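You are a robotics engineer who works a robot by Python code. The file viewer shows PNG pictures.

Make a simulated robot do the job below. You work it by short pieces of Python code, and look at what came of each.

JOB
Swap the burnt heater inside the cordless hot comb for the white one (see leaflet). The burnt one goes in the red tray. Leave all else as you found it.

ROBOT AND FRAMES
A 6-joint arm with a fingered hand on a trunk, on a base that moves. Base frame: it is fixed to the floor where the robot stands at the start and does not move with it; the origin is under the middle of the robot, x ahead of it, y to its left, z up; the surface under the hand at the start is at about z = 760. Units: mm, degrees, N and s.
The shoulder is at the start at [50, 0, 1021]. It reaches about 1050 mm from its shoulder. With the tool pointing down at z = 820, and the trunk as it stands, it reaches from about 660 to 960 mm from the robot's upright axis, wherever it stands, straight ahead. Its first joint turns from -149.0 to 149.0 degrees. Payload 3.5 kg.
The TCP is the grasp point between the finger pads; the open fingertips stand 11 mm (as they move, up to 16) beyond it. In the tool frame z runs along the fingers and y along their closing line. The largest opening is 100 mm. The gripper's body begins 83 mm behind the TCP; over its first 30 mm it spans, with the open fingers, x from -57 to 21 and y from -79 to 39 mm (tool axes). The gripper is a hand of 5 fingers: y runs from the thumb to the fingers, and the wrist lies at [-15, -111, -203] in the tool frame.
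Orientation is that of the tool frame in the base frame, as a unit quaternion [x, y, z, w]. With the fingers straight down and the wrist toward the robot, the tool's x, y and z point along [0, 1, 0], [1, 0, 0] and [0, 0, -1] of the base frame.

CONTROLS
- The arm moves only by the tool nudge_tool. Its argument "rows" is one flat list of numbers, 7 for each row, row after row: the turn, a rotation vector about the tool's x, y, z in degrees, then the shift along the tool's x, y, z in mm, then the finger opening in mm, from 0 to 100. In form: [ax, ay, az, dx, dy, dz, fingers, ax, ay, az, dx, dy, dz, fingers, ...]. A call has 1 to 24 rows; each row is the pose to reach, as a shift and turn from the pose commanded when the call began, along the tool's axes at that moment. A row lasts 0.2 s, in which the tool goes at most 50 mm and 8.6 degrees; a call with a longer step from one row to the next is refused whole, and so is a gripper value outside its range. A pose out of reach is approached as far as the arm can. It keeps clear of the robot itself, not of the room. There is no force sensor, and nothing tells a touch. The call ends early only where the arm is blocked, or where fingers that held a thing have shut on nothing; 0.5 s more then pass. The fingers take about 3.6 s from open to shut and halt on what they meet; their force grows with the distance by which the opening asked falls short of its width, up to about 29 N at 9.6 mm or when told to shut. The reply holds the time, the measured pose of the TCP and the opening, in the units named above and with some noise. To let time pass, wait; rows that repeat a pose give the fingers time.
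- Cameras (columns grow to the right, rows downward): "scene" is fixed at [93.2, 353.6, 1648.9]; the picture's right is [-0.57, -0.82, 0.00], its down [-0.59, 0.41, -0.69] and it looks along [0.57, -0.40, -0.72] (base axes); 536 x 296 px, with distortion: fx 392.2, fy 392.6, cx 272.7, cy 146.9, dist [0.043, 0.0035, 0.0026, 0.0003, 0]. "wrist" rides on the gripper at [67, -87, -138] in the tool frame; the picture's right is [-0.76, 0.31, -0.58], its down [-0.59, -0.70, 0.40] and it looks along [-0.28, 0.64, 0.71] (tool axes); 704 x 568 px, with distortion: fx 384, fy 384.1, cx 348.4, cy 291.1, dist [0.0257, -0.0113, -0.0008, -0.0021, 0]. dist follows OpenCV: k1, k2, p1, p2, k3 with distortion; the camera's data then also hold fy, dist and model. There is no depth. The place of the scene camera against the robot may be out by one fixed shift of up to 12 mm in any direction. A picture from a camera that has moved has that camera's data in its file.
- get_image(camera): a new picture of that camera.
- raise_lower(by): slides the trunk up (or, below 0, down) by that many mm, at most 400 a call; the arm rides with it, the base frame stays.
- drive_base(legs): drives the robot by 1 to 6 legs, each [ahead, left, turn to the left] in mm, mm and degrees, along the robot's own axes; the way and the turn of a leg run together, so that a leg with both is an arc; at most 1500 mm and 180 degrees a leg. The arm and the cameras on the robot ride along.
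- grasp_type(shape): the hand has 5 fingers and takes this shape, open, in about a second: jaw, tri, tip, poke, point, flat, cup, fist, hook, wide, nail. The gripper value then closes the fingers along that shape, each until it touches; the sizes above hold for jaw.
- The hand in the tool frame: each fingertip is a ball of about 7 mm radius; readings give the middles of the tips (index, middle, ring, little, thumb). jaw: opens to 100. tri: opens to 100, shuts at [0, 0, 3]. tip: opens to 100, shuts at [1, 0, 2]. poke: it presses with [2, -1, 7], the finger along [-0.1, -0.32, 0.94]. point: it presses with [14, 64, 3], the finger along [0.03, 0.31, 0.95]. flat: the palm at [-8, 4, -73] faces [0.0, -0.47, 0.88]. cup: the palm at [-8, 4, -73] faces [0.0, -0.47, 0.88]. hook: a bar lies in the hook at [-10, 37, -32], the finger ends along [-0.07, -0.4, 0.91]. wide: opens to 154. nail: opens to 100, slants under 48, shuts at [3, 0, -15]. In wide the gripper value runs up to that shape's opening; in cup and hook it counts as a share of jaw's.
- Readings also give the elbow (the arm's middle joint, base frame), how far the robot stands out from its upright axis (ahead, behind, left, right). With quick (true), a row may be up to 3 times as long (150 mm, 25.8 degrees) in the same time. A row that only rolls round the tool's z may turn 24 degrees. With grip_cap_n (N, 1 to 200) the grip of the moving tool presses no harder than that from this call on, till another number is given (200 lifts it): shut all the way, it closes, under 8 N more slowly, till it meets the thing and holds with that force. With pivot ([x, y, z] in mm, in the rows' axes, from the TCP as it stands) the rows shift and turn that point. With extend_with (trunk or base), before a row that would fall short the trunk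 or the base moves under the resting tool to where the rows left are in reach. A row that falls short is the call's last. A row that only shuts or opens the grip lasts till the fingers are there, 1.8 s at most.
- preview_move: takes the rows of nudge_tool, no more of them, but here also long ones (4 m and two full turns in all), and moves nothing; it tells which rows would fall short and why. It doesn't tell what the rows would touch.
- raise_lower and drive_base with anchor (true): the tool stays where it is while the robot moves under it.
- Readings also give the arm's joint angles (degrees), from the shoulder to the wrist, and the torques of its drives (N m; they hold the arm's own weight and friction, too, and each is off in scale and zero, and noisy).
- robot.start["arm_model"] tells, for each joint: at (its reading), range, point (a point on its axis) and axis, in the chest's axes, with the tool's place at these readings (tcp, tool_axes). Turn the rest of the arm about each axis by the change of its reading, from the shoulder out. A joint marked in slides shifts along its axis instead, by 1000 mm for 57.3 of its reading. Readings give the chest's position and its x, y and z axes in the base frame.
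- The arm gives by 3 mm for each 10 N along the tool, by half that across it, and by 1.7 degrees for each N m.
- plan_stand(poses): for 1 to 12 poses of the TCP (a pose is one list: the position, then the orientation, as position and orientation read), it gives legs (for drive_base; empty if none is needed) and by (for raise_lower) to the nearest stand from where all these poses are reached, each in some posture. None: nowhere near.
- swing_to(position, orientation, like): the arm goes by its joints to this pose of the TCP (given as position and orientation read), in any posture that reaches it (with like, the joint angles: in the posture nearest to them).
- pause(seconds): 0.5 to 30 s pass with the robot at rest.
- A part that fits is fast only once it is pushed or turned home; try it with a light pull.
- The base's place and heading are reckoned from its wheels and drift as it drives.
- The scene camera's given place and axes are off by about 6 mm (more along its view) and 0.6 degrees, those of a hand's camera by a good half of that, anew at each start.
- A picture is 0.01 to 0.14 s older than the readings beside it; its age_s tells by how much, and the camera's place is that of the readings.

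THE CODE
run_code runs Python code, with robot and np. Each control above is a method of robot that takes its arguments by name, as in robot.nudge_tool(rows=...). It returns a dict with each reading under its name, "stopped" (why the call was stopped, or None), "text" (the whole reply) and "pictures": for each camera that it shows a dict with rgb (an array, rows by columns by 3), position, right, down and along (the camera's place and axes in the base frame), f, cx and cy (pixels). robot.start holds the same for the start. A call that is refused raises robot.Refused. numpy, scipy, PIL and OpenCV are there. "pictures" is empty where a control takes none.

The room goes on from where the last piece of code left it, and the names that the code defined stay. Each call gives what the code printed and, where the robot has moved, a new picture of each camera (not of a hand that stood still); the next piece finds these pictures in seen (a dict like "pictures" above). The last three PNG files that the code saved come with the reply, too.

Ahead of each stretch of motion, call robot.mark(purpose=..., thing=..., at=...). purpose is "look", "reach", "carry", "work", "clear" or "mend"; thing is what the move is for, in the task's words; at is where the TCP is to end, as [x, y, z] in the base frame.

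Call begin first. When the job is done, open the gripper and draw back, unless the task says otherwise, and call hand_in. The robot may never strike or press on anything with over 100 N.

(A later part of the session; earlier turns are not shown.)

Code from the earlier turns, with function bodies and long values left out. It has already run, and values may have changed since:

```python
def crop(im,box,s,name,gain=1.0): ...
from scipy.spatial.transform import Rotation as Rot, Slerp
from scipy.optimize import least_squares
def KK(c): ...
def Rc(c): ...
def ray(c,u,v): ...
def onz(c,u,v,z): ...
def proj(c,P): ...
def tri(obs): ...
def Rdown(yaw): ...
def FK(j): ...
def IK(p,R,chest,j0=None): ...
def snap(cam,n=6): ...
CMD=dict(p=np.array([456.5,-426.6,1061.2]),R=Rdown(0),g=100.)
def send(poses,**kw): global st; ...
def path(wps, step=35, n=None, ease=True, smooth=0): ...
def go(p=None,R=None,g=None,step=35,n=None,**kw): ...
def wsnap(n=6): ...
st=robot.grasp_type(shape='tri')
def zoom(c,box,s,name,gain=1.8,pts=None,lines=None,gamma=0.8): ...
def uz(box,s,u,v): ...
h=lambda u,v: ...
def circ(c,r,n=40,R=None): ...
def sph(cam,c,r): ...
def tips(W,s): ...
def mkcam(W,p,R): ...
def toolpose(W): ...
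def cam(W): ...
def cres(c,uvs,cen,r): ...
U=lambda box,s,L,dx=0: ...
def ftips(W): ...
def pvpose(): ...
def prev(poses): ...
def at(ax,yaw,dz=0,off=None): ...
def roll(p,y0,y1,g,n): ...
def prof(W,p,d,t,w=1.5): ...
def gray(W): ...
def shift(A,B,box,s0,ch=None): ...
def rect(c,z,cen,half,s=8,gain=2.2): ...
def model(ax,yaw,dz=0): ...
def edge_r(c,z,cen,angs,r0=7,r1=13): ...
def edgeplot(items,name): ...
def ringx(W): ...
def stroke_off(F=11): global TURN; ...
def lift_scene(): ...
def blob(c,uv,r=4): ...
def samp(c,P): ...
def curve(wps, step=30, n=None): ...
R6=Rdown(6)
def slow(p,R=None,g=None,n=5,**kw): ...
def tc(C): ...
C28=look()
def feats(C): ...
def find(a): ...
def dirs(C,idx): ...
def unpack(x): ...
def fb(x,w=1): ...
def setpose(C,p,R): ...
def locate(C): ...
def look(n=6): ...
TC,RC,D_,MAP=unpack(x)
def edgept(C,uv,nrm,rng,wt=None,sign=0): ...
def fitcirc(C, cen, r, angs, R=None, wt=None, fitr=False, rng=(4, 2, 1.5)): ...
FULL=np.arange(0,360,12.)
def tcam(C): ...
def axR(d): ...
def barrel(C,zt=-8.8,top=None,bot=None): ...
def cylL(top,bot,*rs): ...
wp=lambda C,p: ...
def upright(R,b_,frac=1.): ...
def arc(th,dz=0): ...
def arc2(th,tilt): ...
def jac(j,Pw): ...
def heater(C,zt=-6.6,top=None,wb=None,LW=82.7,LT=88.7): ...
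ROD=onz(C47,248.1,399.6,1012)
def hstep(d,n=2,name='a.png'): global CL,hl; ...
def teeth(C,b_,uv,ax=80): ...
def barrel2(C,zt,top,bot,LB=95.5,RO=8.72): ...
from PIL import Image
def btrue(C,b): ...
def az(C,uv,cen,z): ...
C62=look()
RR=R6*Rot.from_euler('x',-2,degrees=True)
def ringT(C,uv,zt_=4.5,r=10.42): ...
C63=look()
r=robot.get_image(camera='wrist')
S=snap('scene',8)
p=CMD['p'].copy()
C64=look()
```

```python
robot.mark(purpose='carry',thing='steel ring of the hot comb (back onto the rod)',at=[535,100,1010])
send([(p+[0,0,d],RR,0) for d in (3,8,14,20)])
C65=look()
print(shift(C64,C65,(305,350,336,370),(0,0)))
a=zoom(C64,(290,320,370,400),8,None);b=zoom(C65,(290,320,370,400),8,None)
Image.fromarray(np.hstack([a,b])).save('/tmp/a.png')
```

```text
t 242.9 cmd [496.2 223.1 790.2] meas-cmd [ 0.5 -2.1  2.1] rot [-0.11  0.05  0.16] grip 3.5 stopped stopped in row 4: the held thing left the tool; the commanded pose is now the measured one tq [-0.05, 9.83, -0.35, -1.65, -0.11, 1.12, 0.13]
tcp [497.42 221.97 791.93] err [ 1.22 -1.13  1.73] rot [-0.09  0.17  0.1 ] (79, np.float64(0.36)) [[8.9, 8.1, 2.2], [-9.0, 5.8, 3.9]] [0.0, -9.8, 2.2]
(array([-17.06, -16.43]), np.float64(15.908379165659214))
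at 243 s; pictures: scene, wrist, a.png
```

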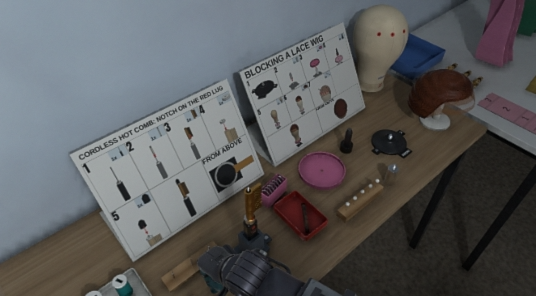

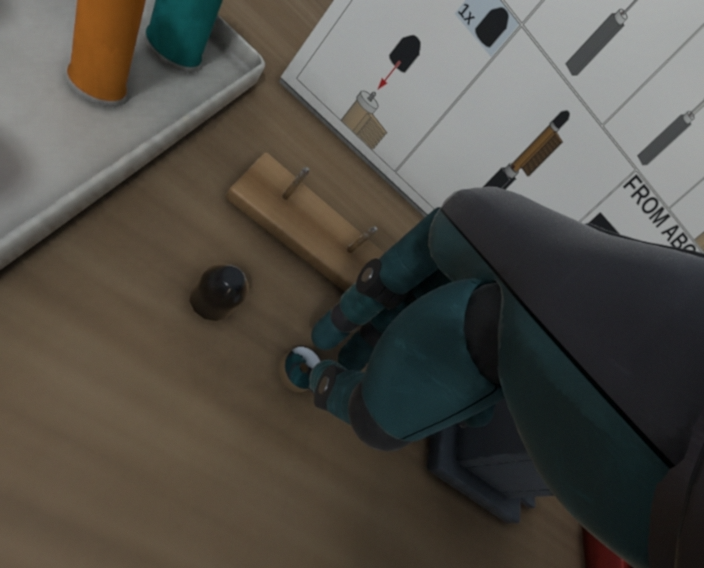

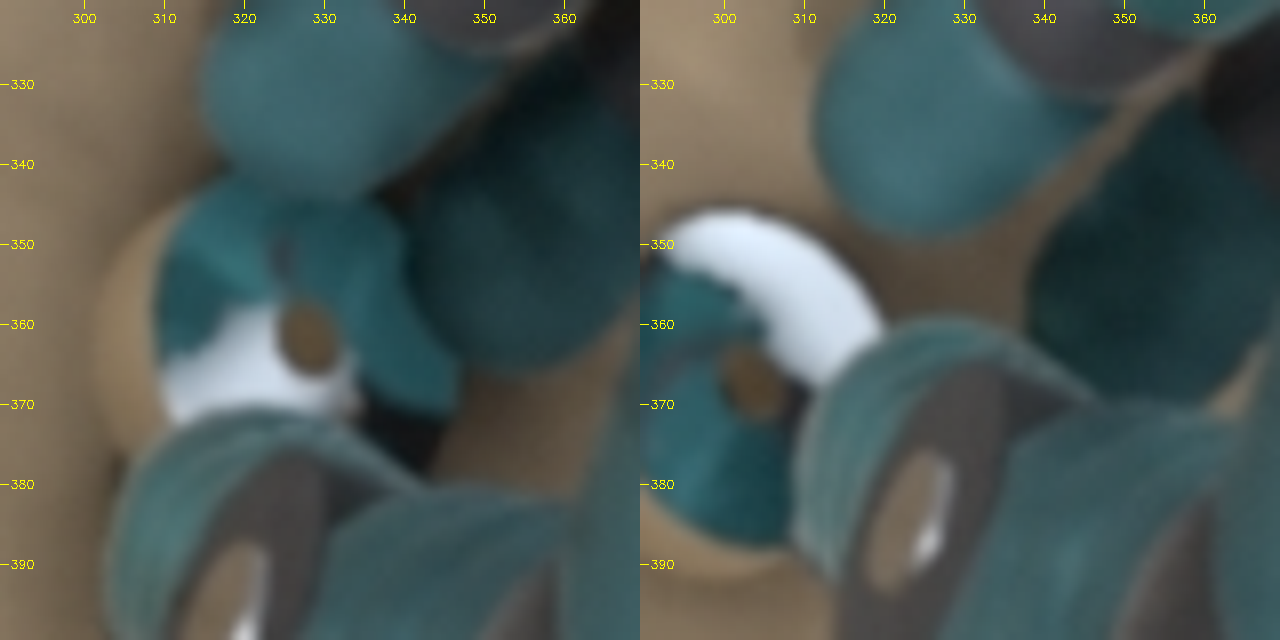

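```python
print(st['position'],st['orientation'])
CMD.update(p=np.array([497.0,221.7,792.0]),R=Rot.from_quat(st['orientation']))
for uv in [(287,197),(351,248)]: print('peg foot',onz(C65,*uv,772))
rg=ringT(C65,(303.5,367),23.5)
```

```text
[496.7, 221.0, 792.3] [0.668, 0.744, 0.012, 0.012]
peg foot [575.59 289.21 772.  ]
peg foot [582.34 240.25 772.  ]
ring tool [ 4.12 -0.75 23.5 ] 10.421114326461263 0.05661062199596589 scaled [ 4.13 -0.76 23.48] world [496.98 226.04 768.43]
at 243 s; pictures: none, as the robot has not moved
```

```python
robot.mark(purpose='mend',thing='steel ring of the hot comb (new grip after it slipped)',at=[497,224,765])
r=robot.grasp_type(shape='nail');print(r['fingertips'],r['gripper_width'],r['position'])
CMD['g']=100
P=slow((497.0,224.5,786),R6,31,n=4)
send(P+[P[-1]])
C66=look();print(st['fingertips']);print([wp(C66,np.array(f)) for f in st['fingertips']])
zoom(C66,(260,280,420,430),7,'/tmp/a.png')
```

```text
[[1.1, 54.0, -0.1], [-9.3, -12.0, -29.2], [-24.3, -17.3, -41.3], [-33.2, -16.4, -49.3], [0.4, -54.1, 4.0]] 98.1 [496.7, 221.0, 792.1]
t 245.3 cmd [497.  224.5 786. ] meas-cmd [-0.6  0.8 -0.3] rot [0.15 0.17 0.16] grip 34.7 stopped None tq [0.05, 9.58, -0.36, -2.52, -0.17, 0.9, 0.03]
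tcp [497.43 224.85 786.26] err [0.43 0.35 0.26] rot [0.19 0.19 0.08] (61, np.float64(0.32)) [[1.8, 23.8, -14.6], [-8.7, -12.4, -32.5]] [2.0, -26.2, -14.5]
[[1.8, 23.8, -14.6], [-8.7, -12.4, -32.5], [-24.3, -17.3, -41.3], [-33.2, -16.4, -49.3], [2.0, -26.2, -14.5]]
[array([520.95, 229.11, 800.79]), array([486.12, 214.78, 818.76]), array([482.93, 198.72, 827.52]), array([484.79, 189.94, 835.48]), array([471.21, 224.02, 800.84])]
at 245 s; pictures: scene, wrist, a.png
```

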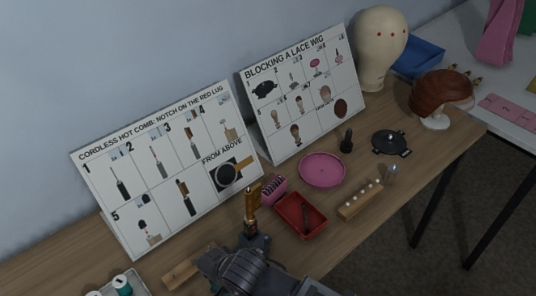

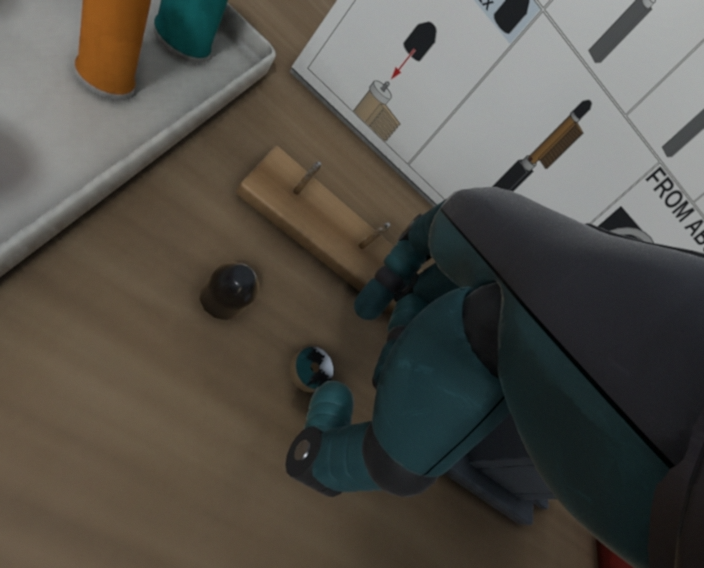

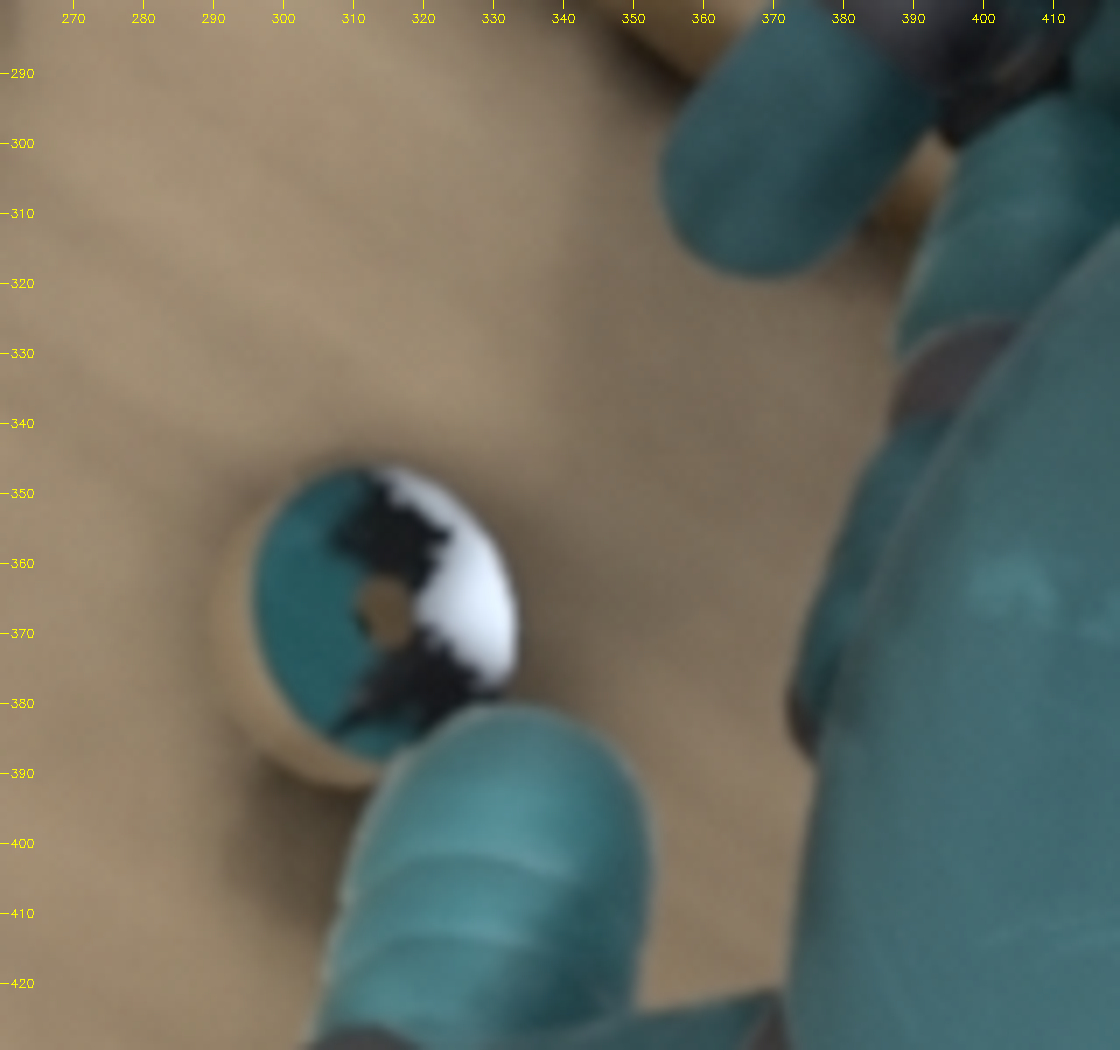

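```python
rg=ringT(C66,(314.5,367),18)
d=C66['R'].apply([rg[0]-2.4,rg[1]+.6,0]);print(d)
p=CMD['p']+[d[0]-.5,d[1]+.3,0];p[2]=755.5
send(slow(p,R6,31,n=8))
C67=look();print(st['fingertips']);print([wp(C67,np.array(f)) for f in st['fingertips']])
uv=proj(C67,wp(C66,rg))[0];rg2=ringT(C67,uv,C67['tcp'][2]-768.4)
zoom(C67,(270,280,430,460),6,'/tmp/a.png')
```

```text
ring tool [ 0.99 -0.31 18.  ] 10.371239147243067 0.05854766703321168 scaled [ 0.7   0.1  18.74] world [497.39 225.61 767.52]
[ 0.88 -1.62 -0.01]
t 247.1 cmd [497.38 223.18 755.5 ] meas-cmd [0.52 0.82 0.2 ] rot [0.15 0.17 0.16] grip 30.9 stopped None tq [0.21, 10.15, -0.36, -4.73, -0.15, 1.01, 0.03]
tcp [497.67 223.42 755.61] err [0.29 0.24 0.11] rot [0.14 0.15 0.07] (30, np.float64(0.41)) [[2.0, 23.2, -13.7], [-8.7, -12.4, -32.5]] [2.1, -23.1, -15.5]
[[2.0, 23.2, -13.7], [-8.7, -12.4, -32.5], [-24.3, -17.3, -41.3], [-33.2, -16.4, -49.3], [2.1, -23.1, -15.5]]
[array([520.56, 227.83, 769.26]), array([486.35, 213.38, 788.11]), array([483.15, 197.33, 796.89]), array([485.01, 188.55, 804.86]), array([474.52, 223.03, 771.17])]
ring tool [  2.67  -0.59 -12.79] 10.418625505912326 0.04172812061417286 scaled [  2.66  -0.58 -12.78] world [496.85 225.97 768.39]
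at 247 s; pictures: scene, wrist, a.png
```

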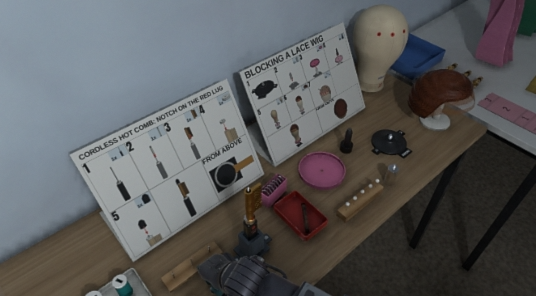

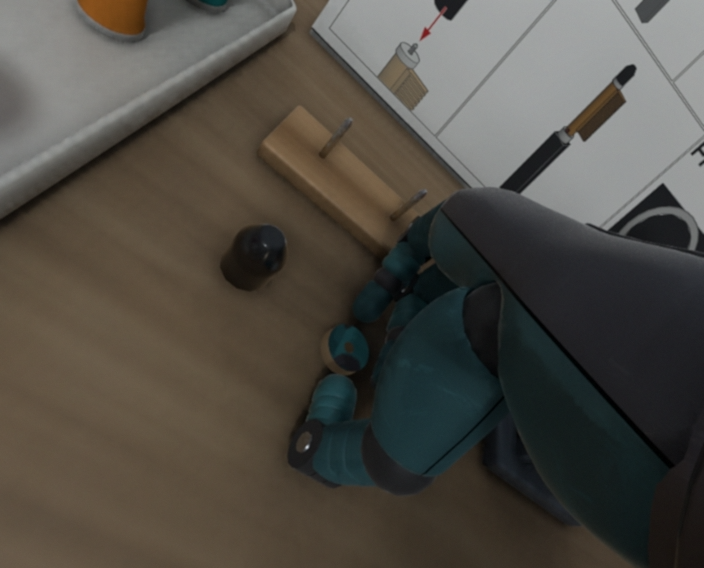

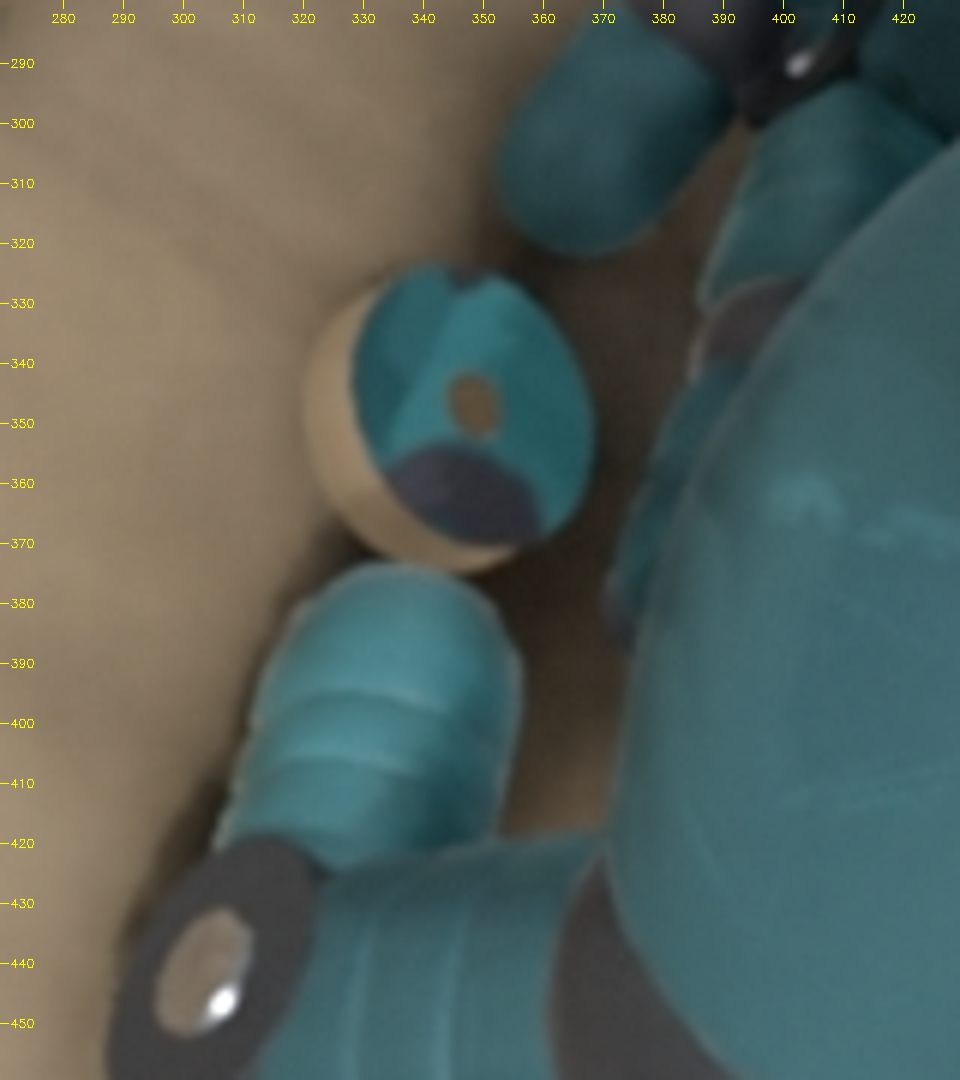

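```python
p=CMD['p']+[-.2,0,-2.0]
send(slow(p,R6,31,n=2))
C68=look();print(st['fingertips'])
rg2=ringT(C68,(350,346),C68['tcp'][2]-768.4)
zoom(C68,(270,280,430,460),6,'/tmp/a.png')
```

```text
t 247.5 cmd [497.18 223.18 753.5 ] meas-cmd [0.82 0.72 1.7 ] rot [0.16 0.01 0.16] grip 31.3 stopped None tq [1.47, 8.44, -0.26, -5.19, -0.18, 0.51, -0.11]
tcp [498.11 223.08 754.91] err [ 0.93 -0.1   1.41] rot [0.15 0.05 0.13] (21, np.float64(0.47)) [[2.0, 23.2, -13.7], [-8.7, -12.4, -32.5]] [2.1, -23.1, -15.5]
[[2.0, 23.2, -13.7], [-8.7, -12.4, -32.5], [-24.3, -17.3, -41.3], [-33.2, -16.4, -49.3], [2.1, -23.1, -15.5]]
ring tool [  2.77  -1.04 -13.49] 10.384524171577901 0.04756225767886946 scaled [  2.56  -0.74 -13.06] world [497.11 225.52 767.98]
at 248 s; pictures: scene, wrist, a.png
```

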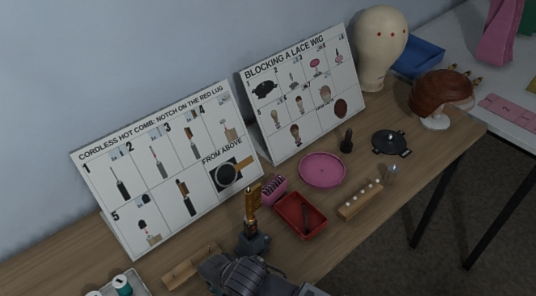

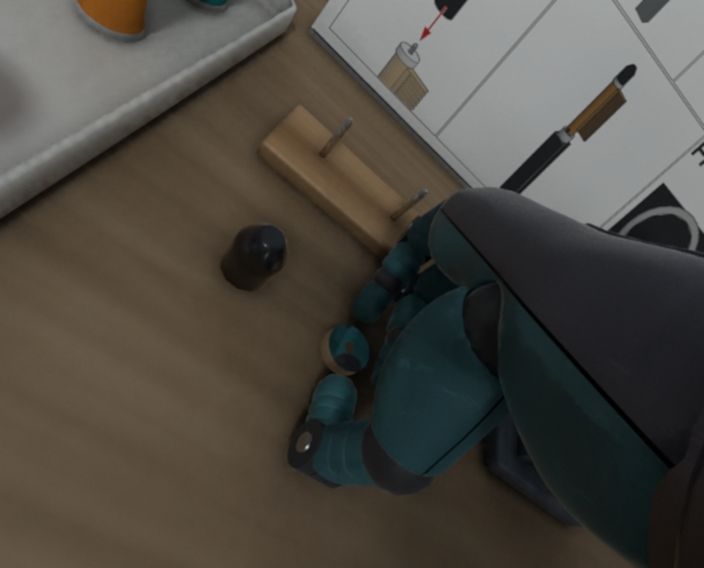

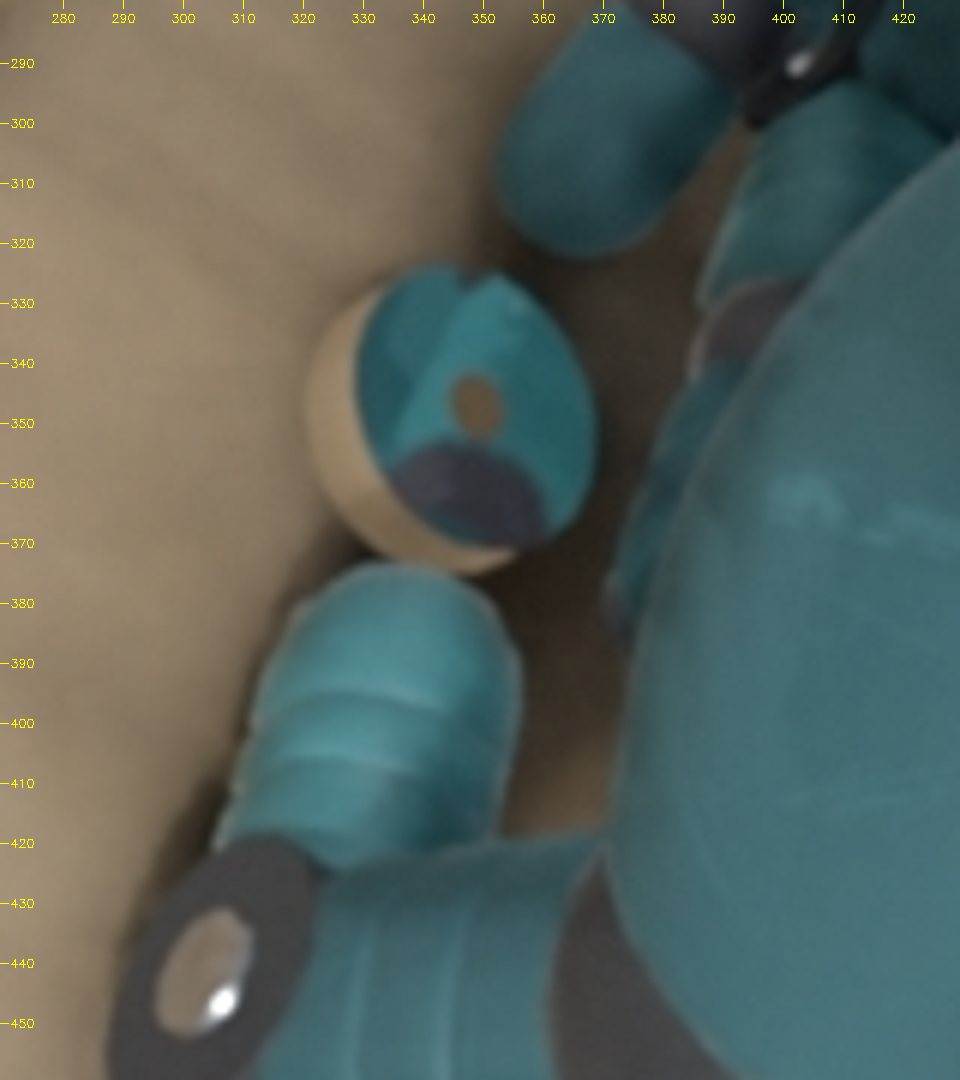

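```python
p=CMD['p'].copy()
send([(p,R6,0)],grip_cap_n=5)
C69=look();print(st['fingertips'])
zoom(C69,(290,290,410,420),8,'/tmp/a.png')
```

```text
t 249.0 cmd [497.18 223.18 753.5 ] meas-cmd [-0.08  1.12  0.1 ] rot [0.15 0.17 0.16] grip 15.8 stopped None tq [0.1, 8.93, 0.2, -3.94, -0.08, 0.52, -0.01]
tcp [497.79 223.49 754.48] err [0.62 0.32 0.98] rot [0.16 0.11 0.09] (31, np.float64(0.55)) [[3.0, 14.6, -14.7], [-9.4, -13.9, -37.0]] [2.7, -16.5, -15.5]
[[3.0, 14.6, -14.7], [-9.4, -13.9, -37.0], [-23.9, -17.6, -44.5], [-31.5, -17.1, -54.5], [2.7, -16.5, -15.5]]
at 249 s; pictures: scene, wrist, a.png
```

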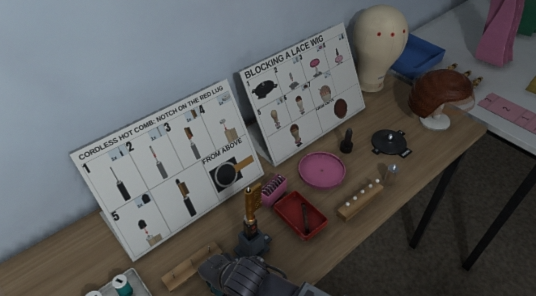

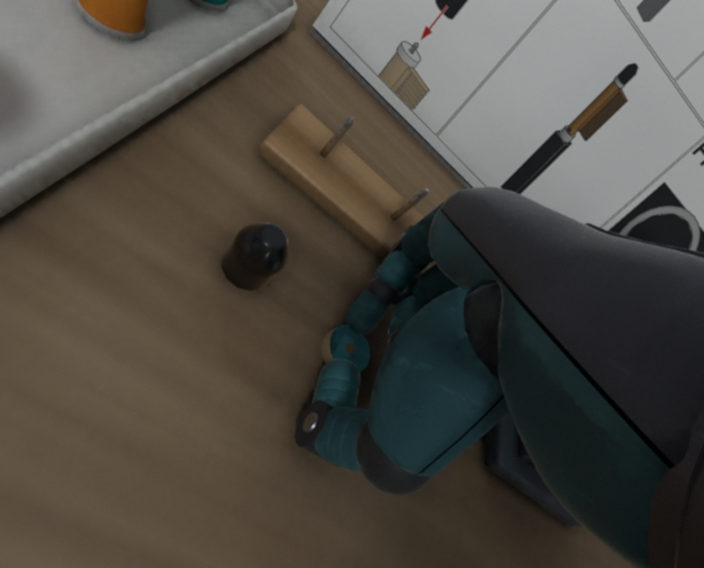

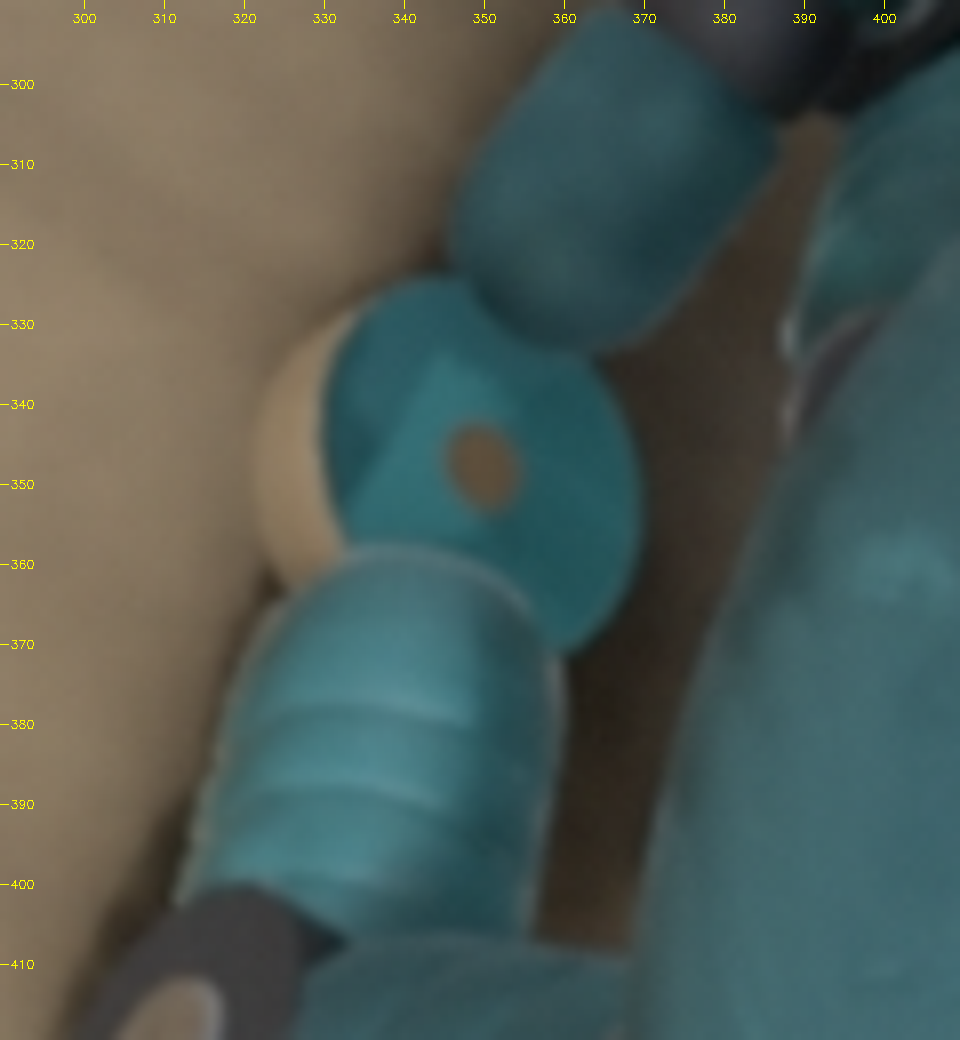

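```python
robot.mark(purpose='carry',thing='steel ring of the hot comb (back onto the rod)',at=[535,98,994])
send([(p+[0,0,d],R6,0) for d in (8,16)])
C70=look();print(st['fingertips'])
print(shift(C69,C70,(340,338,360,356),(0,0)))
a=zoom(C69,(305,305,390,390),8,None);b=zoom(C70,(305,305,390,390),8,None)
Image.fromarray(np.hstack([a,b])).save('/tmp/a.png')
```

```text
t 249.9 cmd [497.18 223.18 769.5 ] meas-cmd [ 0.02  0.32 -2.  ] rot [0.15 0.17 0.16] grip 13.0 stopped None tq [-0.55, 10.2, -0.13, -3.27, -0.14, 0.94, 0.04]
tcp [497.4  223.39 768.61] err [ 0.22  0.21 -0.89] rot [0.16 0.18 0.06] (43, np.float64(0.42)) [[3.3, 14.1, -14.5], [-8.4, -15.7, -41.5]] [2.9, -14.7, -15.4]
[[3.3, 14.1, -14.5], [-8.4, -15.7, -41.5], [-23.1, -18.9, -47.8], [-31.9, -16.3, -56.4], [2.9, -14.7, -15.4]]
(array([4.06, 9.19]), np.float64(2.6594220269241755))
at 250 s; pictures: scene, wrist, a.png
```

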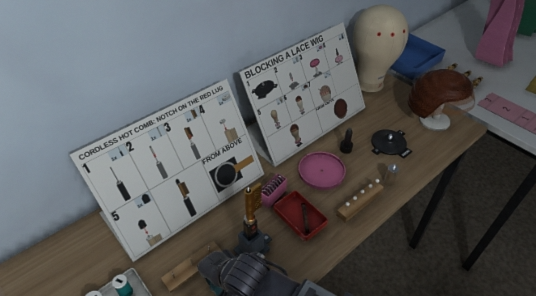

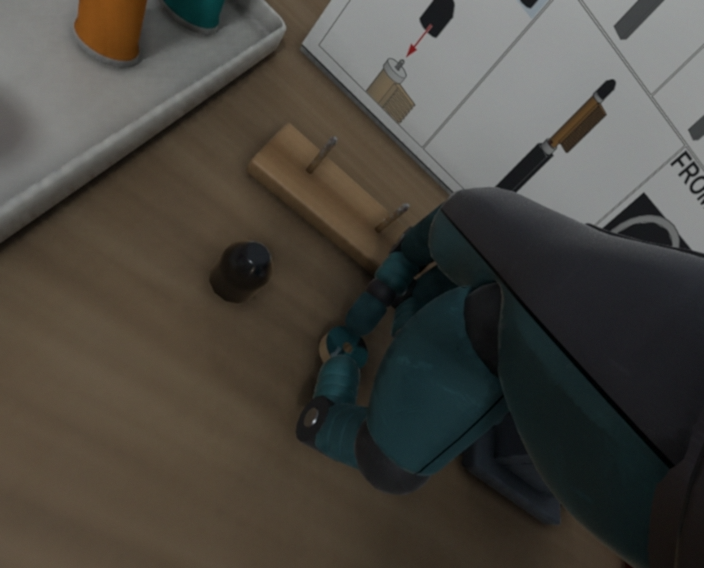

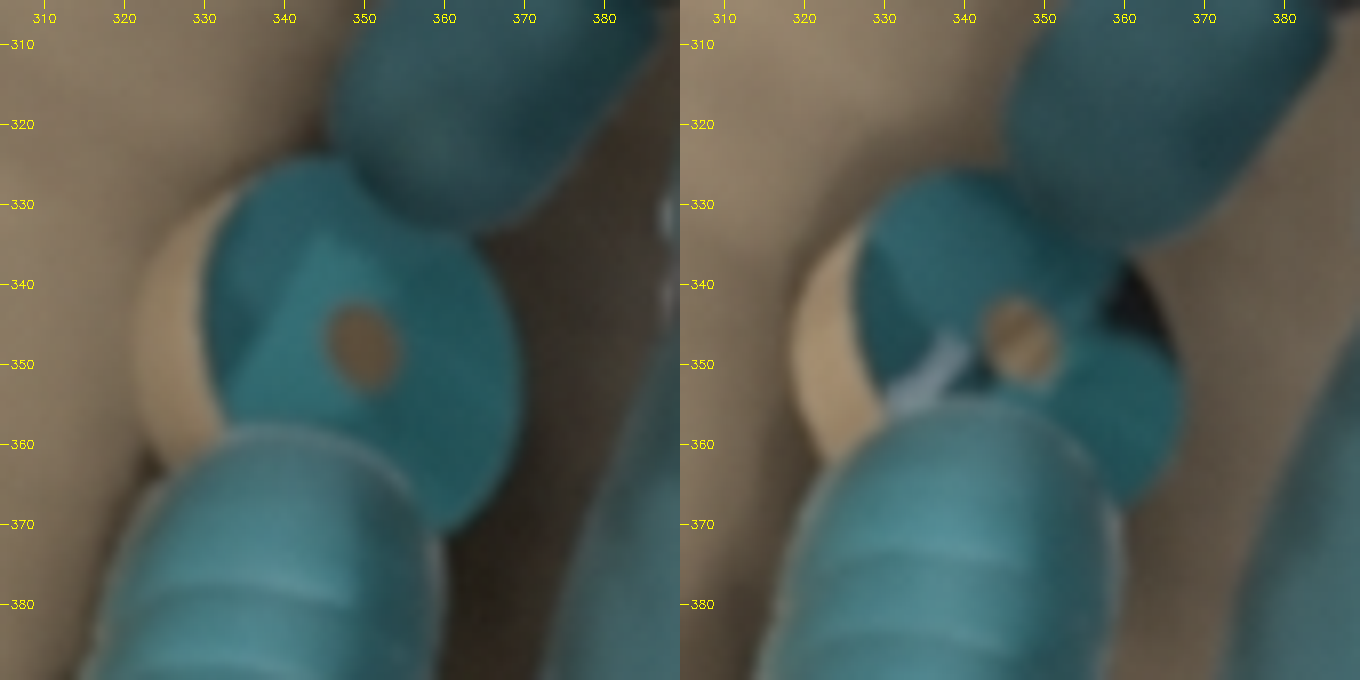

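```python
r=robot.pause(seconds=2);print(r['gripper_width'],r['fingertips'])
C71=look()
print(shift(C70,C71,(320,338,340,354),(0,0)))
def ringpose(C,pts,hole,c0,r=10.42):
    T=tcam(C)
    def f(x):
        R=Rot.from_rotvec([x[3],x[4],0]);n=R.apply([0,0,1]);c=x[:3];e=[]
        for q in pts:
            o_,d=ray(T,*q);X=o_+d*((c-o_)@n)/(d@n);e.append(np.linalg.norm(X-c)-r)
        return np.r_[e,(proj(T,c)[0]-hole)*.4]
    s=least_squares(f,[*c0,0,0]);print(s.x[:3],np.degrees(s.x[3:]),np.abs(s.fun).max());return s.x
x=ringpose(C71,[(326,342),(328,333),(332,328),(338,325.7),(344,326.5),(361.5,338),(365.5,346),(367.3,355),(365.5,363),(360,368),(327.5,350),(330.5,356)],(347,347.3),(3,0,-12))
T=tcam(C71)
a=zoom(C70,(305,305,390,390),8,None,gain=2.5);b=zoom(T,(305,305,390,390),8,None,gain=2.5,lines=[circ(x[:3],10.42,R=Rot.from_rotvec([x[3],x[4],0]))])
Image.fromarray(np.hstack([a,b])).save('/tmp/a.png')
```

```text
12.8 [[2.9, 12.6, -14.8], [-8.4, -15.7, -41.5], [-23.1, -18.9, -47.8], [-31.9, -16.3, -56.4], [2.9, -14.7, -15.4]]
tcp [497.61 223.56 768.83] err [ 0.43  0.38 -0.67] rot [0.16 0.18 0.07] (41, np.float64(0.47)) [[3.3, 14.1, -14.5], [-8.4, -15.7, -41.5]] [2.9, -14.7, -15.4]
(array([0.63, 1.77]), np.float64(4.403451200390296))
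[  2.59  -0.04 -11.06] [ 7.72 -6.24] 0.14931727259488525
at 252 s; pictures: scene, wrist, a.png
```

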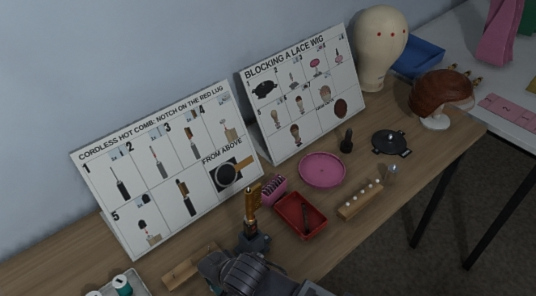

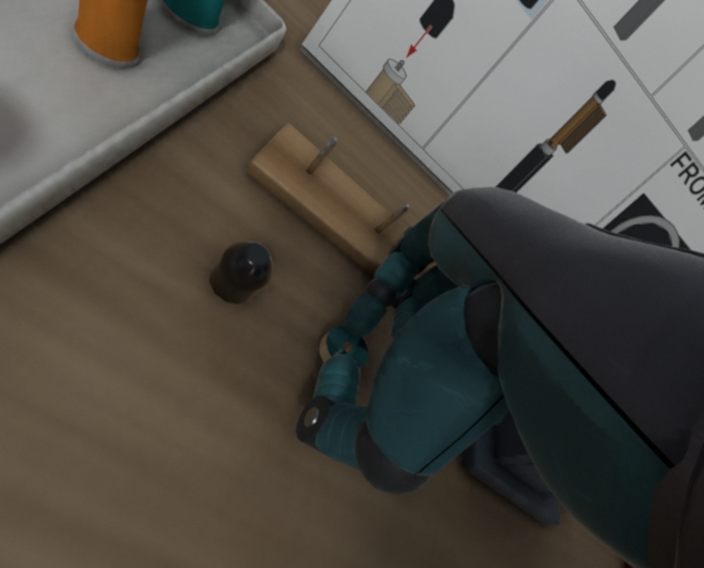

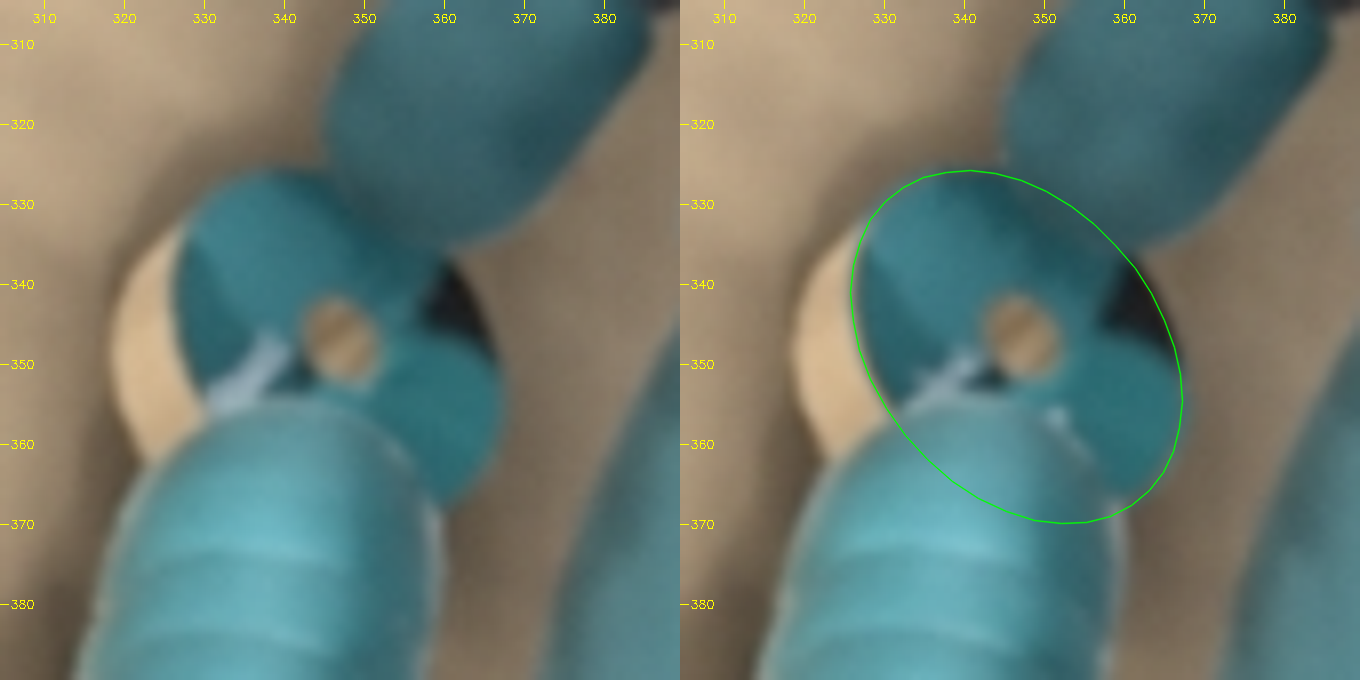

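```python
r=robot.pause(seconds=4);print(r['gripper_width'],r['fingertips'])
C72=look()
for A,B in((C70,C71),(C71,C72)):
    print([shift(A,B,bx,(0,0))[0] for bx in [(316,332,329,350),(343,340,353,350),(360,350,372,366),(325,368,350,390),(344,305,385,325)]])
a=zoom(C71,(305,305,390,390),8,None,gain=2.5);b=zoom(C72,(305,305,390,390),8,None,gain=2.5)
Image.fromarray(np.hstack([a,b])).save('/tmp/a.png')
```

```text
12.8 [[2.2, 14.5, -14.9], [-8.4, -15.7, -41.5], [-23.1, -18.9, -47.8], [-31.9, -16.3, -56.4], [2.9, -14.7, -15.4]]
tcp [497.63 223.56 768.82] err [ 0.45  0.38 -0.68] rot [0.16 0.18 0.05] (39, np.float64(0.33)) [[3.3, 14.1, -14.5], [-8.4, -15.7, -41.5]] [2.9, -14.7, -15.4]
[array([ 0.21, -0.09]), array([ 0.12, -0.28]), array([0.3 , 0.07]), array([ 0.36, -0.37]), array([-0.09,  0.24])]
[array([-0.26,  1.17]), array([0.03, 0.12]), array([ 0.23, -0.5 ]), array([1.05, 0.76]), array([ 0.15, -0.29])]
at 256 s; pictures: scene, wrist, a.png
```

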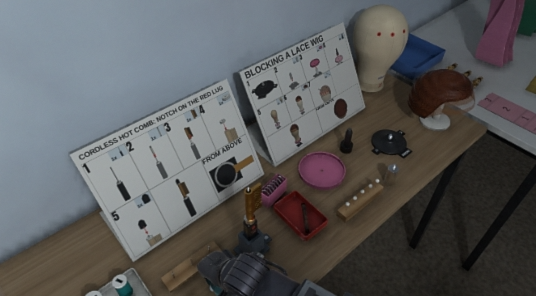

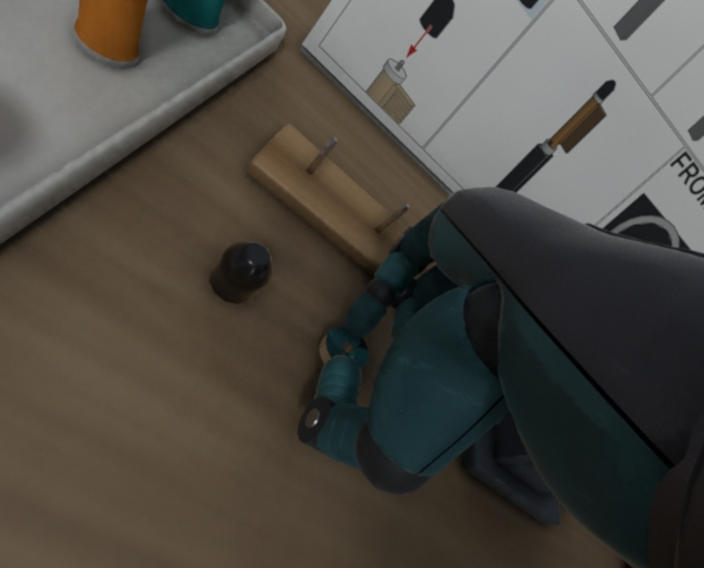

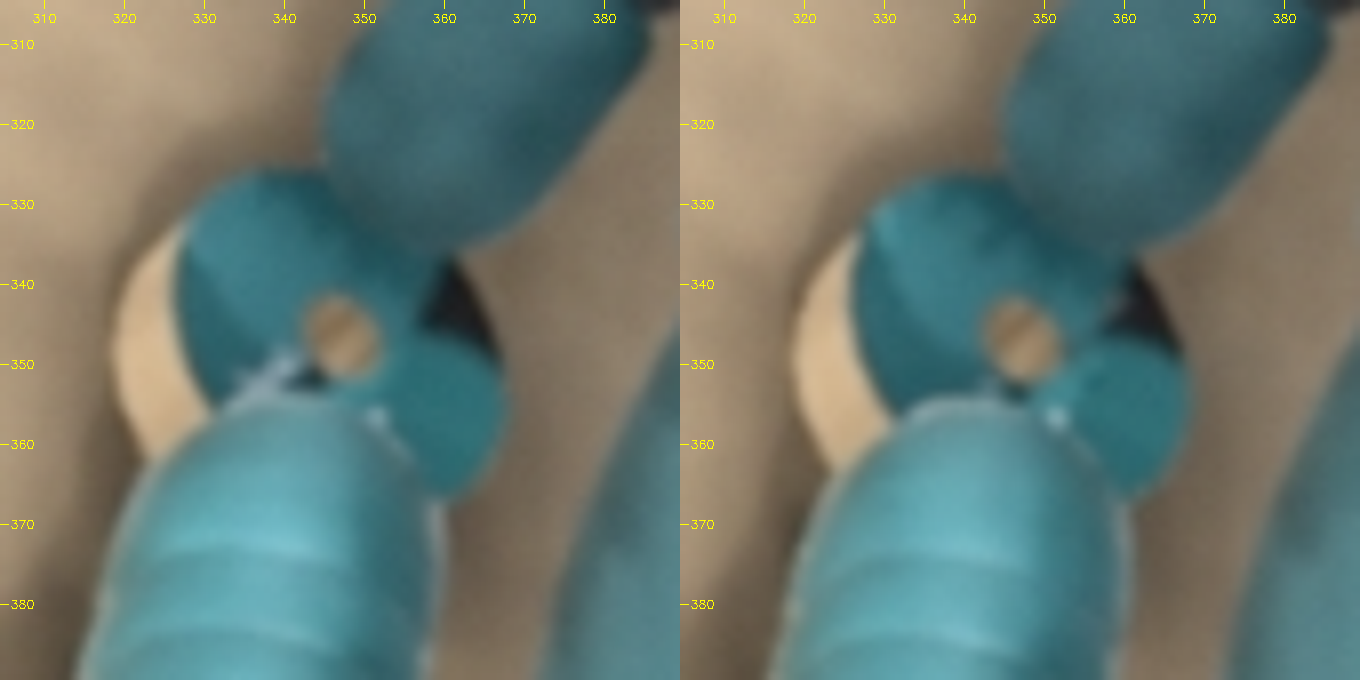

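```python
def ringfit(C,x0,r=10.42,h=5.7,show=None):
    T=tcam(C);x=np.array(x0,float)
    At=np.radians(np.r_[np.arange(-42,62,5.),np.arange(128,215,5.)]);Ab=np.radians(np.arange(-45,8,6.));Ah=np.radians(np.arange(0,360,24.))
    def model(x):
        R=Rot.from_rotvec([x[3],x[4],0]);U=[];N=[]
        for A,rr,z in((At,r,0),(Ab,r,h),(Ah,2.45,0)):
            E=lambda A:x[:3]+R.apply(np.c_[rr*np.cos(A),rr*np.sin(A),0*A+z])
            uv=proj(T,E(A));Tn=proj(T,E(A+.01))-uv;n=np.c_[Tn[:,1],-Tn[:,0]];n/=np.linalg.norm(n,axis=1)[:,None];n*=np.sign(((uv-proj(T,x[:3]+R.apply([0,0,z])))*n).sum(1))[:,None];U.append(uv);N.append(n)
        return np.vstack(U),np.vstack(N)
    for rg in(2.5,1.5,1.2):
        uv,N=model(x);Q=np.array([edgept(T,u,n,rg,None)[0] for u,n in zip(uv,N)])
        s=least_squares(lambda y:((model(y)[0]-Q)*N).sum(1),x,loss='cauchy',f_scale=.3);x=s.x
    R=Rot.from_rotvec([x[3],x[4],0])
    print('ring',x[:3],np.degrees(x[3:]),round(np.median(np.abs(s.fun)),2),'world top',wp(C,x[:3]),'bot',wp(C,x[:3]+R.apply([0,0,h])),'n',C['R'].apply(R.apply([0,0,1])))
    if show: zoom(T,(290,305,390,395),10,show,gain=2.2,lines=[circ(x[:3],r,R=R),circ(x[:3],2.45,R=R),circ(x[:3]+R.apply([0,0,h]),r,R=R)])
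    return x
ringfit(C69,[2.7,-1,-13.6,0,0]);x70=ringfit(C70,x);x71=ringfit(C71,x);x72=ringfit(C72,x,show='/tmp/a.png')
```

```text
ring [  3.04  -2.14 -14.99] [-0.36  1.26] 0.11 world top [495.37 226.25 769.48] bot [495.38 226.39 763.79] n [ 0.    0.03 -1.  ]
ring [  2.66  -0.08 -11.18] [ 6.21 -6.1 ] 0.2 world top [497.07 225.99 779.8 ] bot [496.51 225.34 774.17] n [-0.1  -0.11 -0.99]
ring [  2.65   0.15 -11.17] [ 7.28 -7.01] 0.18 world top [497.52 226.17 780.  ] bot [496.86 225.42 774.39] n [-0.12 -0.13 -0.98]
ring [  2.54   0.11 -11.03] [ 7.77 -9.18] 0.2 world top [497.5  226.06 779.85] bot [496.82 225.1  774.28] n [-0.12 -0.17 -0.98]
at 256 s; pictures: a.png
```

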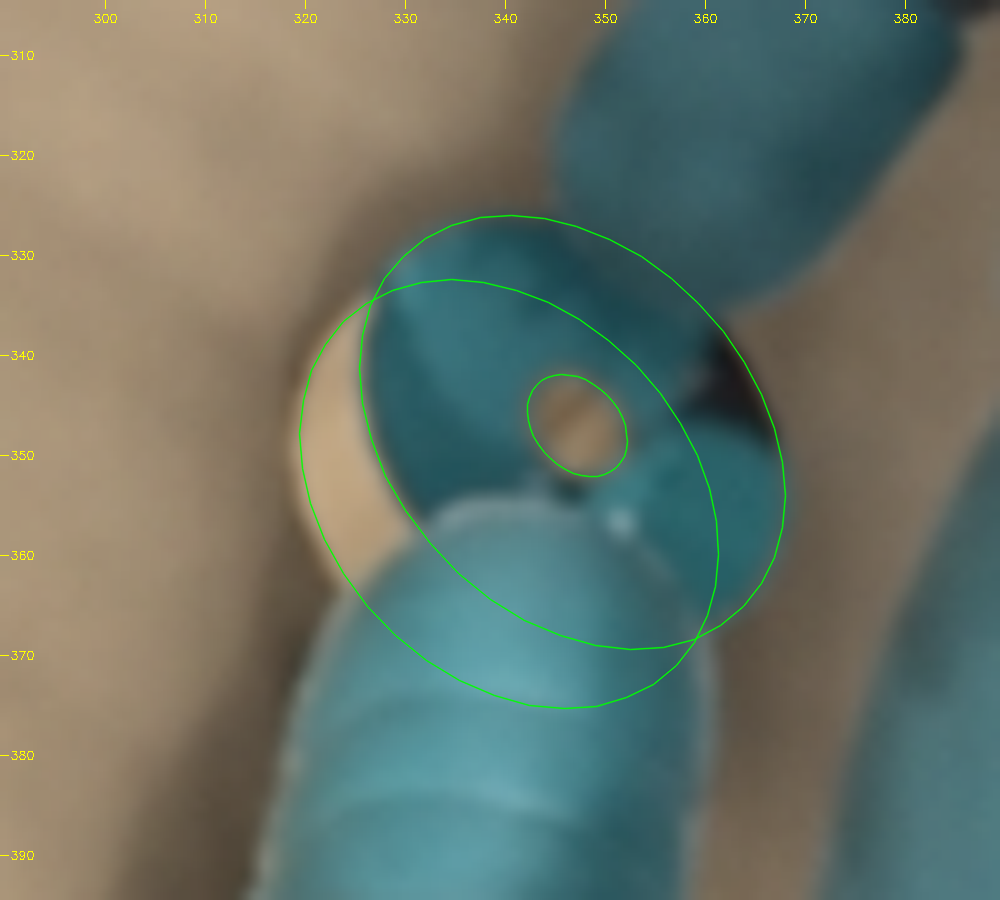

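```python
xr=x72.copy();xr[3:]=np.radians([8,-12]);Rq=Rot.from_rotvec([xr[3],xr[4],0]);RN=R6*Rq.inv()
bot=xr[:3]+Rq.apply([0,0,5.7]);pt=np.array([534.7,100.1,1012+14])-RN.apply(bot);print(pt)
Rm=Slerp([0,1],Rot.concatenate([R6,RN]))
P=curve([((498,222,850),Rm(.1),0),((506,196,pt[2]+6),Rm(.85),0),(pt+[-2,8,4],RN,0),(pt,RN,0)],n=18)
for q in P: print(q[0])
rows=[]
print(prev(P))
```

```text
[ 536.17  100.06 1020.48]
[497.25 223.07 776.71]
[497.38 222.89 789.33]
[497.53 222.68 803.75]
[497.73 222.38 823.58]
[498.05 221.71 845.18]
[498.92 218.99 870.22]
[500.05 215.35 895.17]
[501.26 211.41 921.9 ]
[502.47 207.47 948.63]
[503.68 203.53 975.36]
[ 504.92  199.52 1002.  ]
[ 507.35  191.82 1021.9 ]
[ 513.89  171.38 1025.85]
[ 520.47  150.83 1025.45]
[ 526.51  131.95 1024.99]
[ 530.81  118.31 1024.21]
[ 534.3   106.62 1022.22]
[ 536.17  100.06 1020.48]
every row is in reach
fingertips at the last pose, as now bent (base frame): [[548.0, 101.0, 1036.0], [518.0, 82.0, 1055.0], [515.0, 65.0, 1058.0], [517.0, 55.0, 1065.0], [520.0, 98.0, 1032.0]]
at 256 s; pictures: scene, wrist
```

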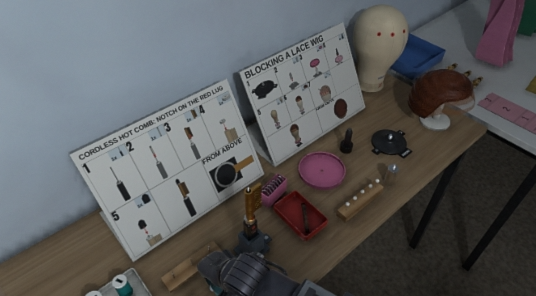

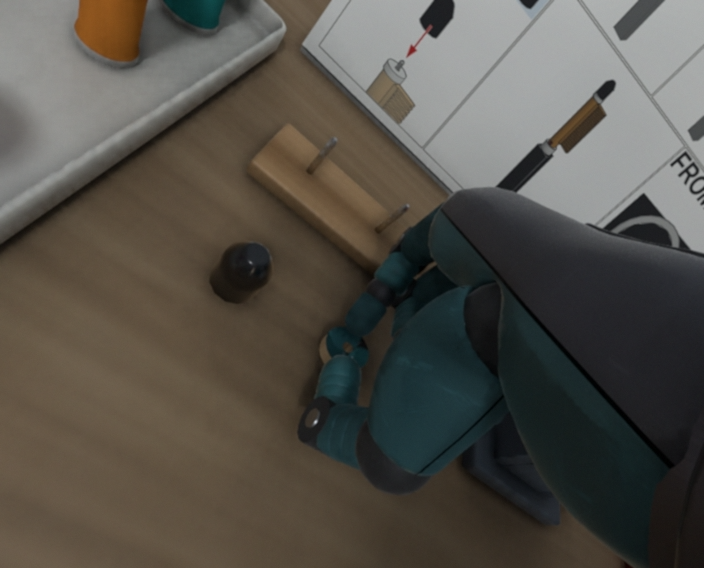

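```python
send(P)
C73=look(4);x73=ringfit(C73,xr,show='/tmp/a.png')
zoom(C73,(270,305,390,405),9,'/tmp/b.png',pts=[ROD],lines=[circ([534.9,99.1,1000.3],5.75)])
```

```text
t 259.9 cmd [ 536.17  100.06 1020.48] meas-cmd [-0.47 -1.76 -1.28] rot [-0.13  0.14 -0.19] grip 12.7 stopped None tq [-1.22, 10.14, -0.58, 12.24, 0.36, 1.3, 0.08]
numpy/_core/fromnumeric.py:3860: RuntimeWarning: Mean of empty slice.
  return _methods._mean(a, axis=axis, dtype=dtype,
numpy/_core/_methods.py:144: RuntimeWarning: invalid value encountered in scalar divide
  ret = ret.dtype.type(ret / rcount)
tcp [ 467.21   77.2  1166.28] err [-68.96 -22.85 145.8 ] rot [-67.46  36.76 -26.47] (0, np.float64(nan)) [[3.8, 13.0, -15.5], [-8.4, -15.7, -41.5]] [2.1, -15.6, -14.7]
ring [  3.05  -1.81 -11.85] [ 4.12 -9.66] 0.17 world top [ 472.64   87.77 1169.74] bot [ 469.07   83.67 1168.03] n [-0.63 -0.72 -0.3 ]
at 260 s; pictures: scene, wrist, a.png, b.png
```

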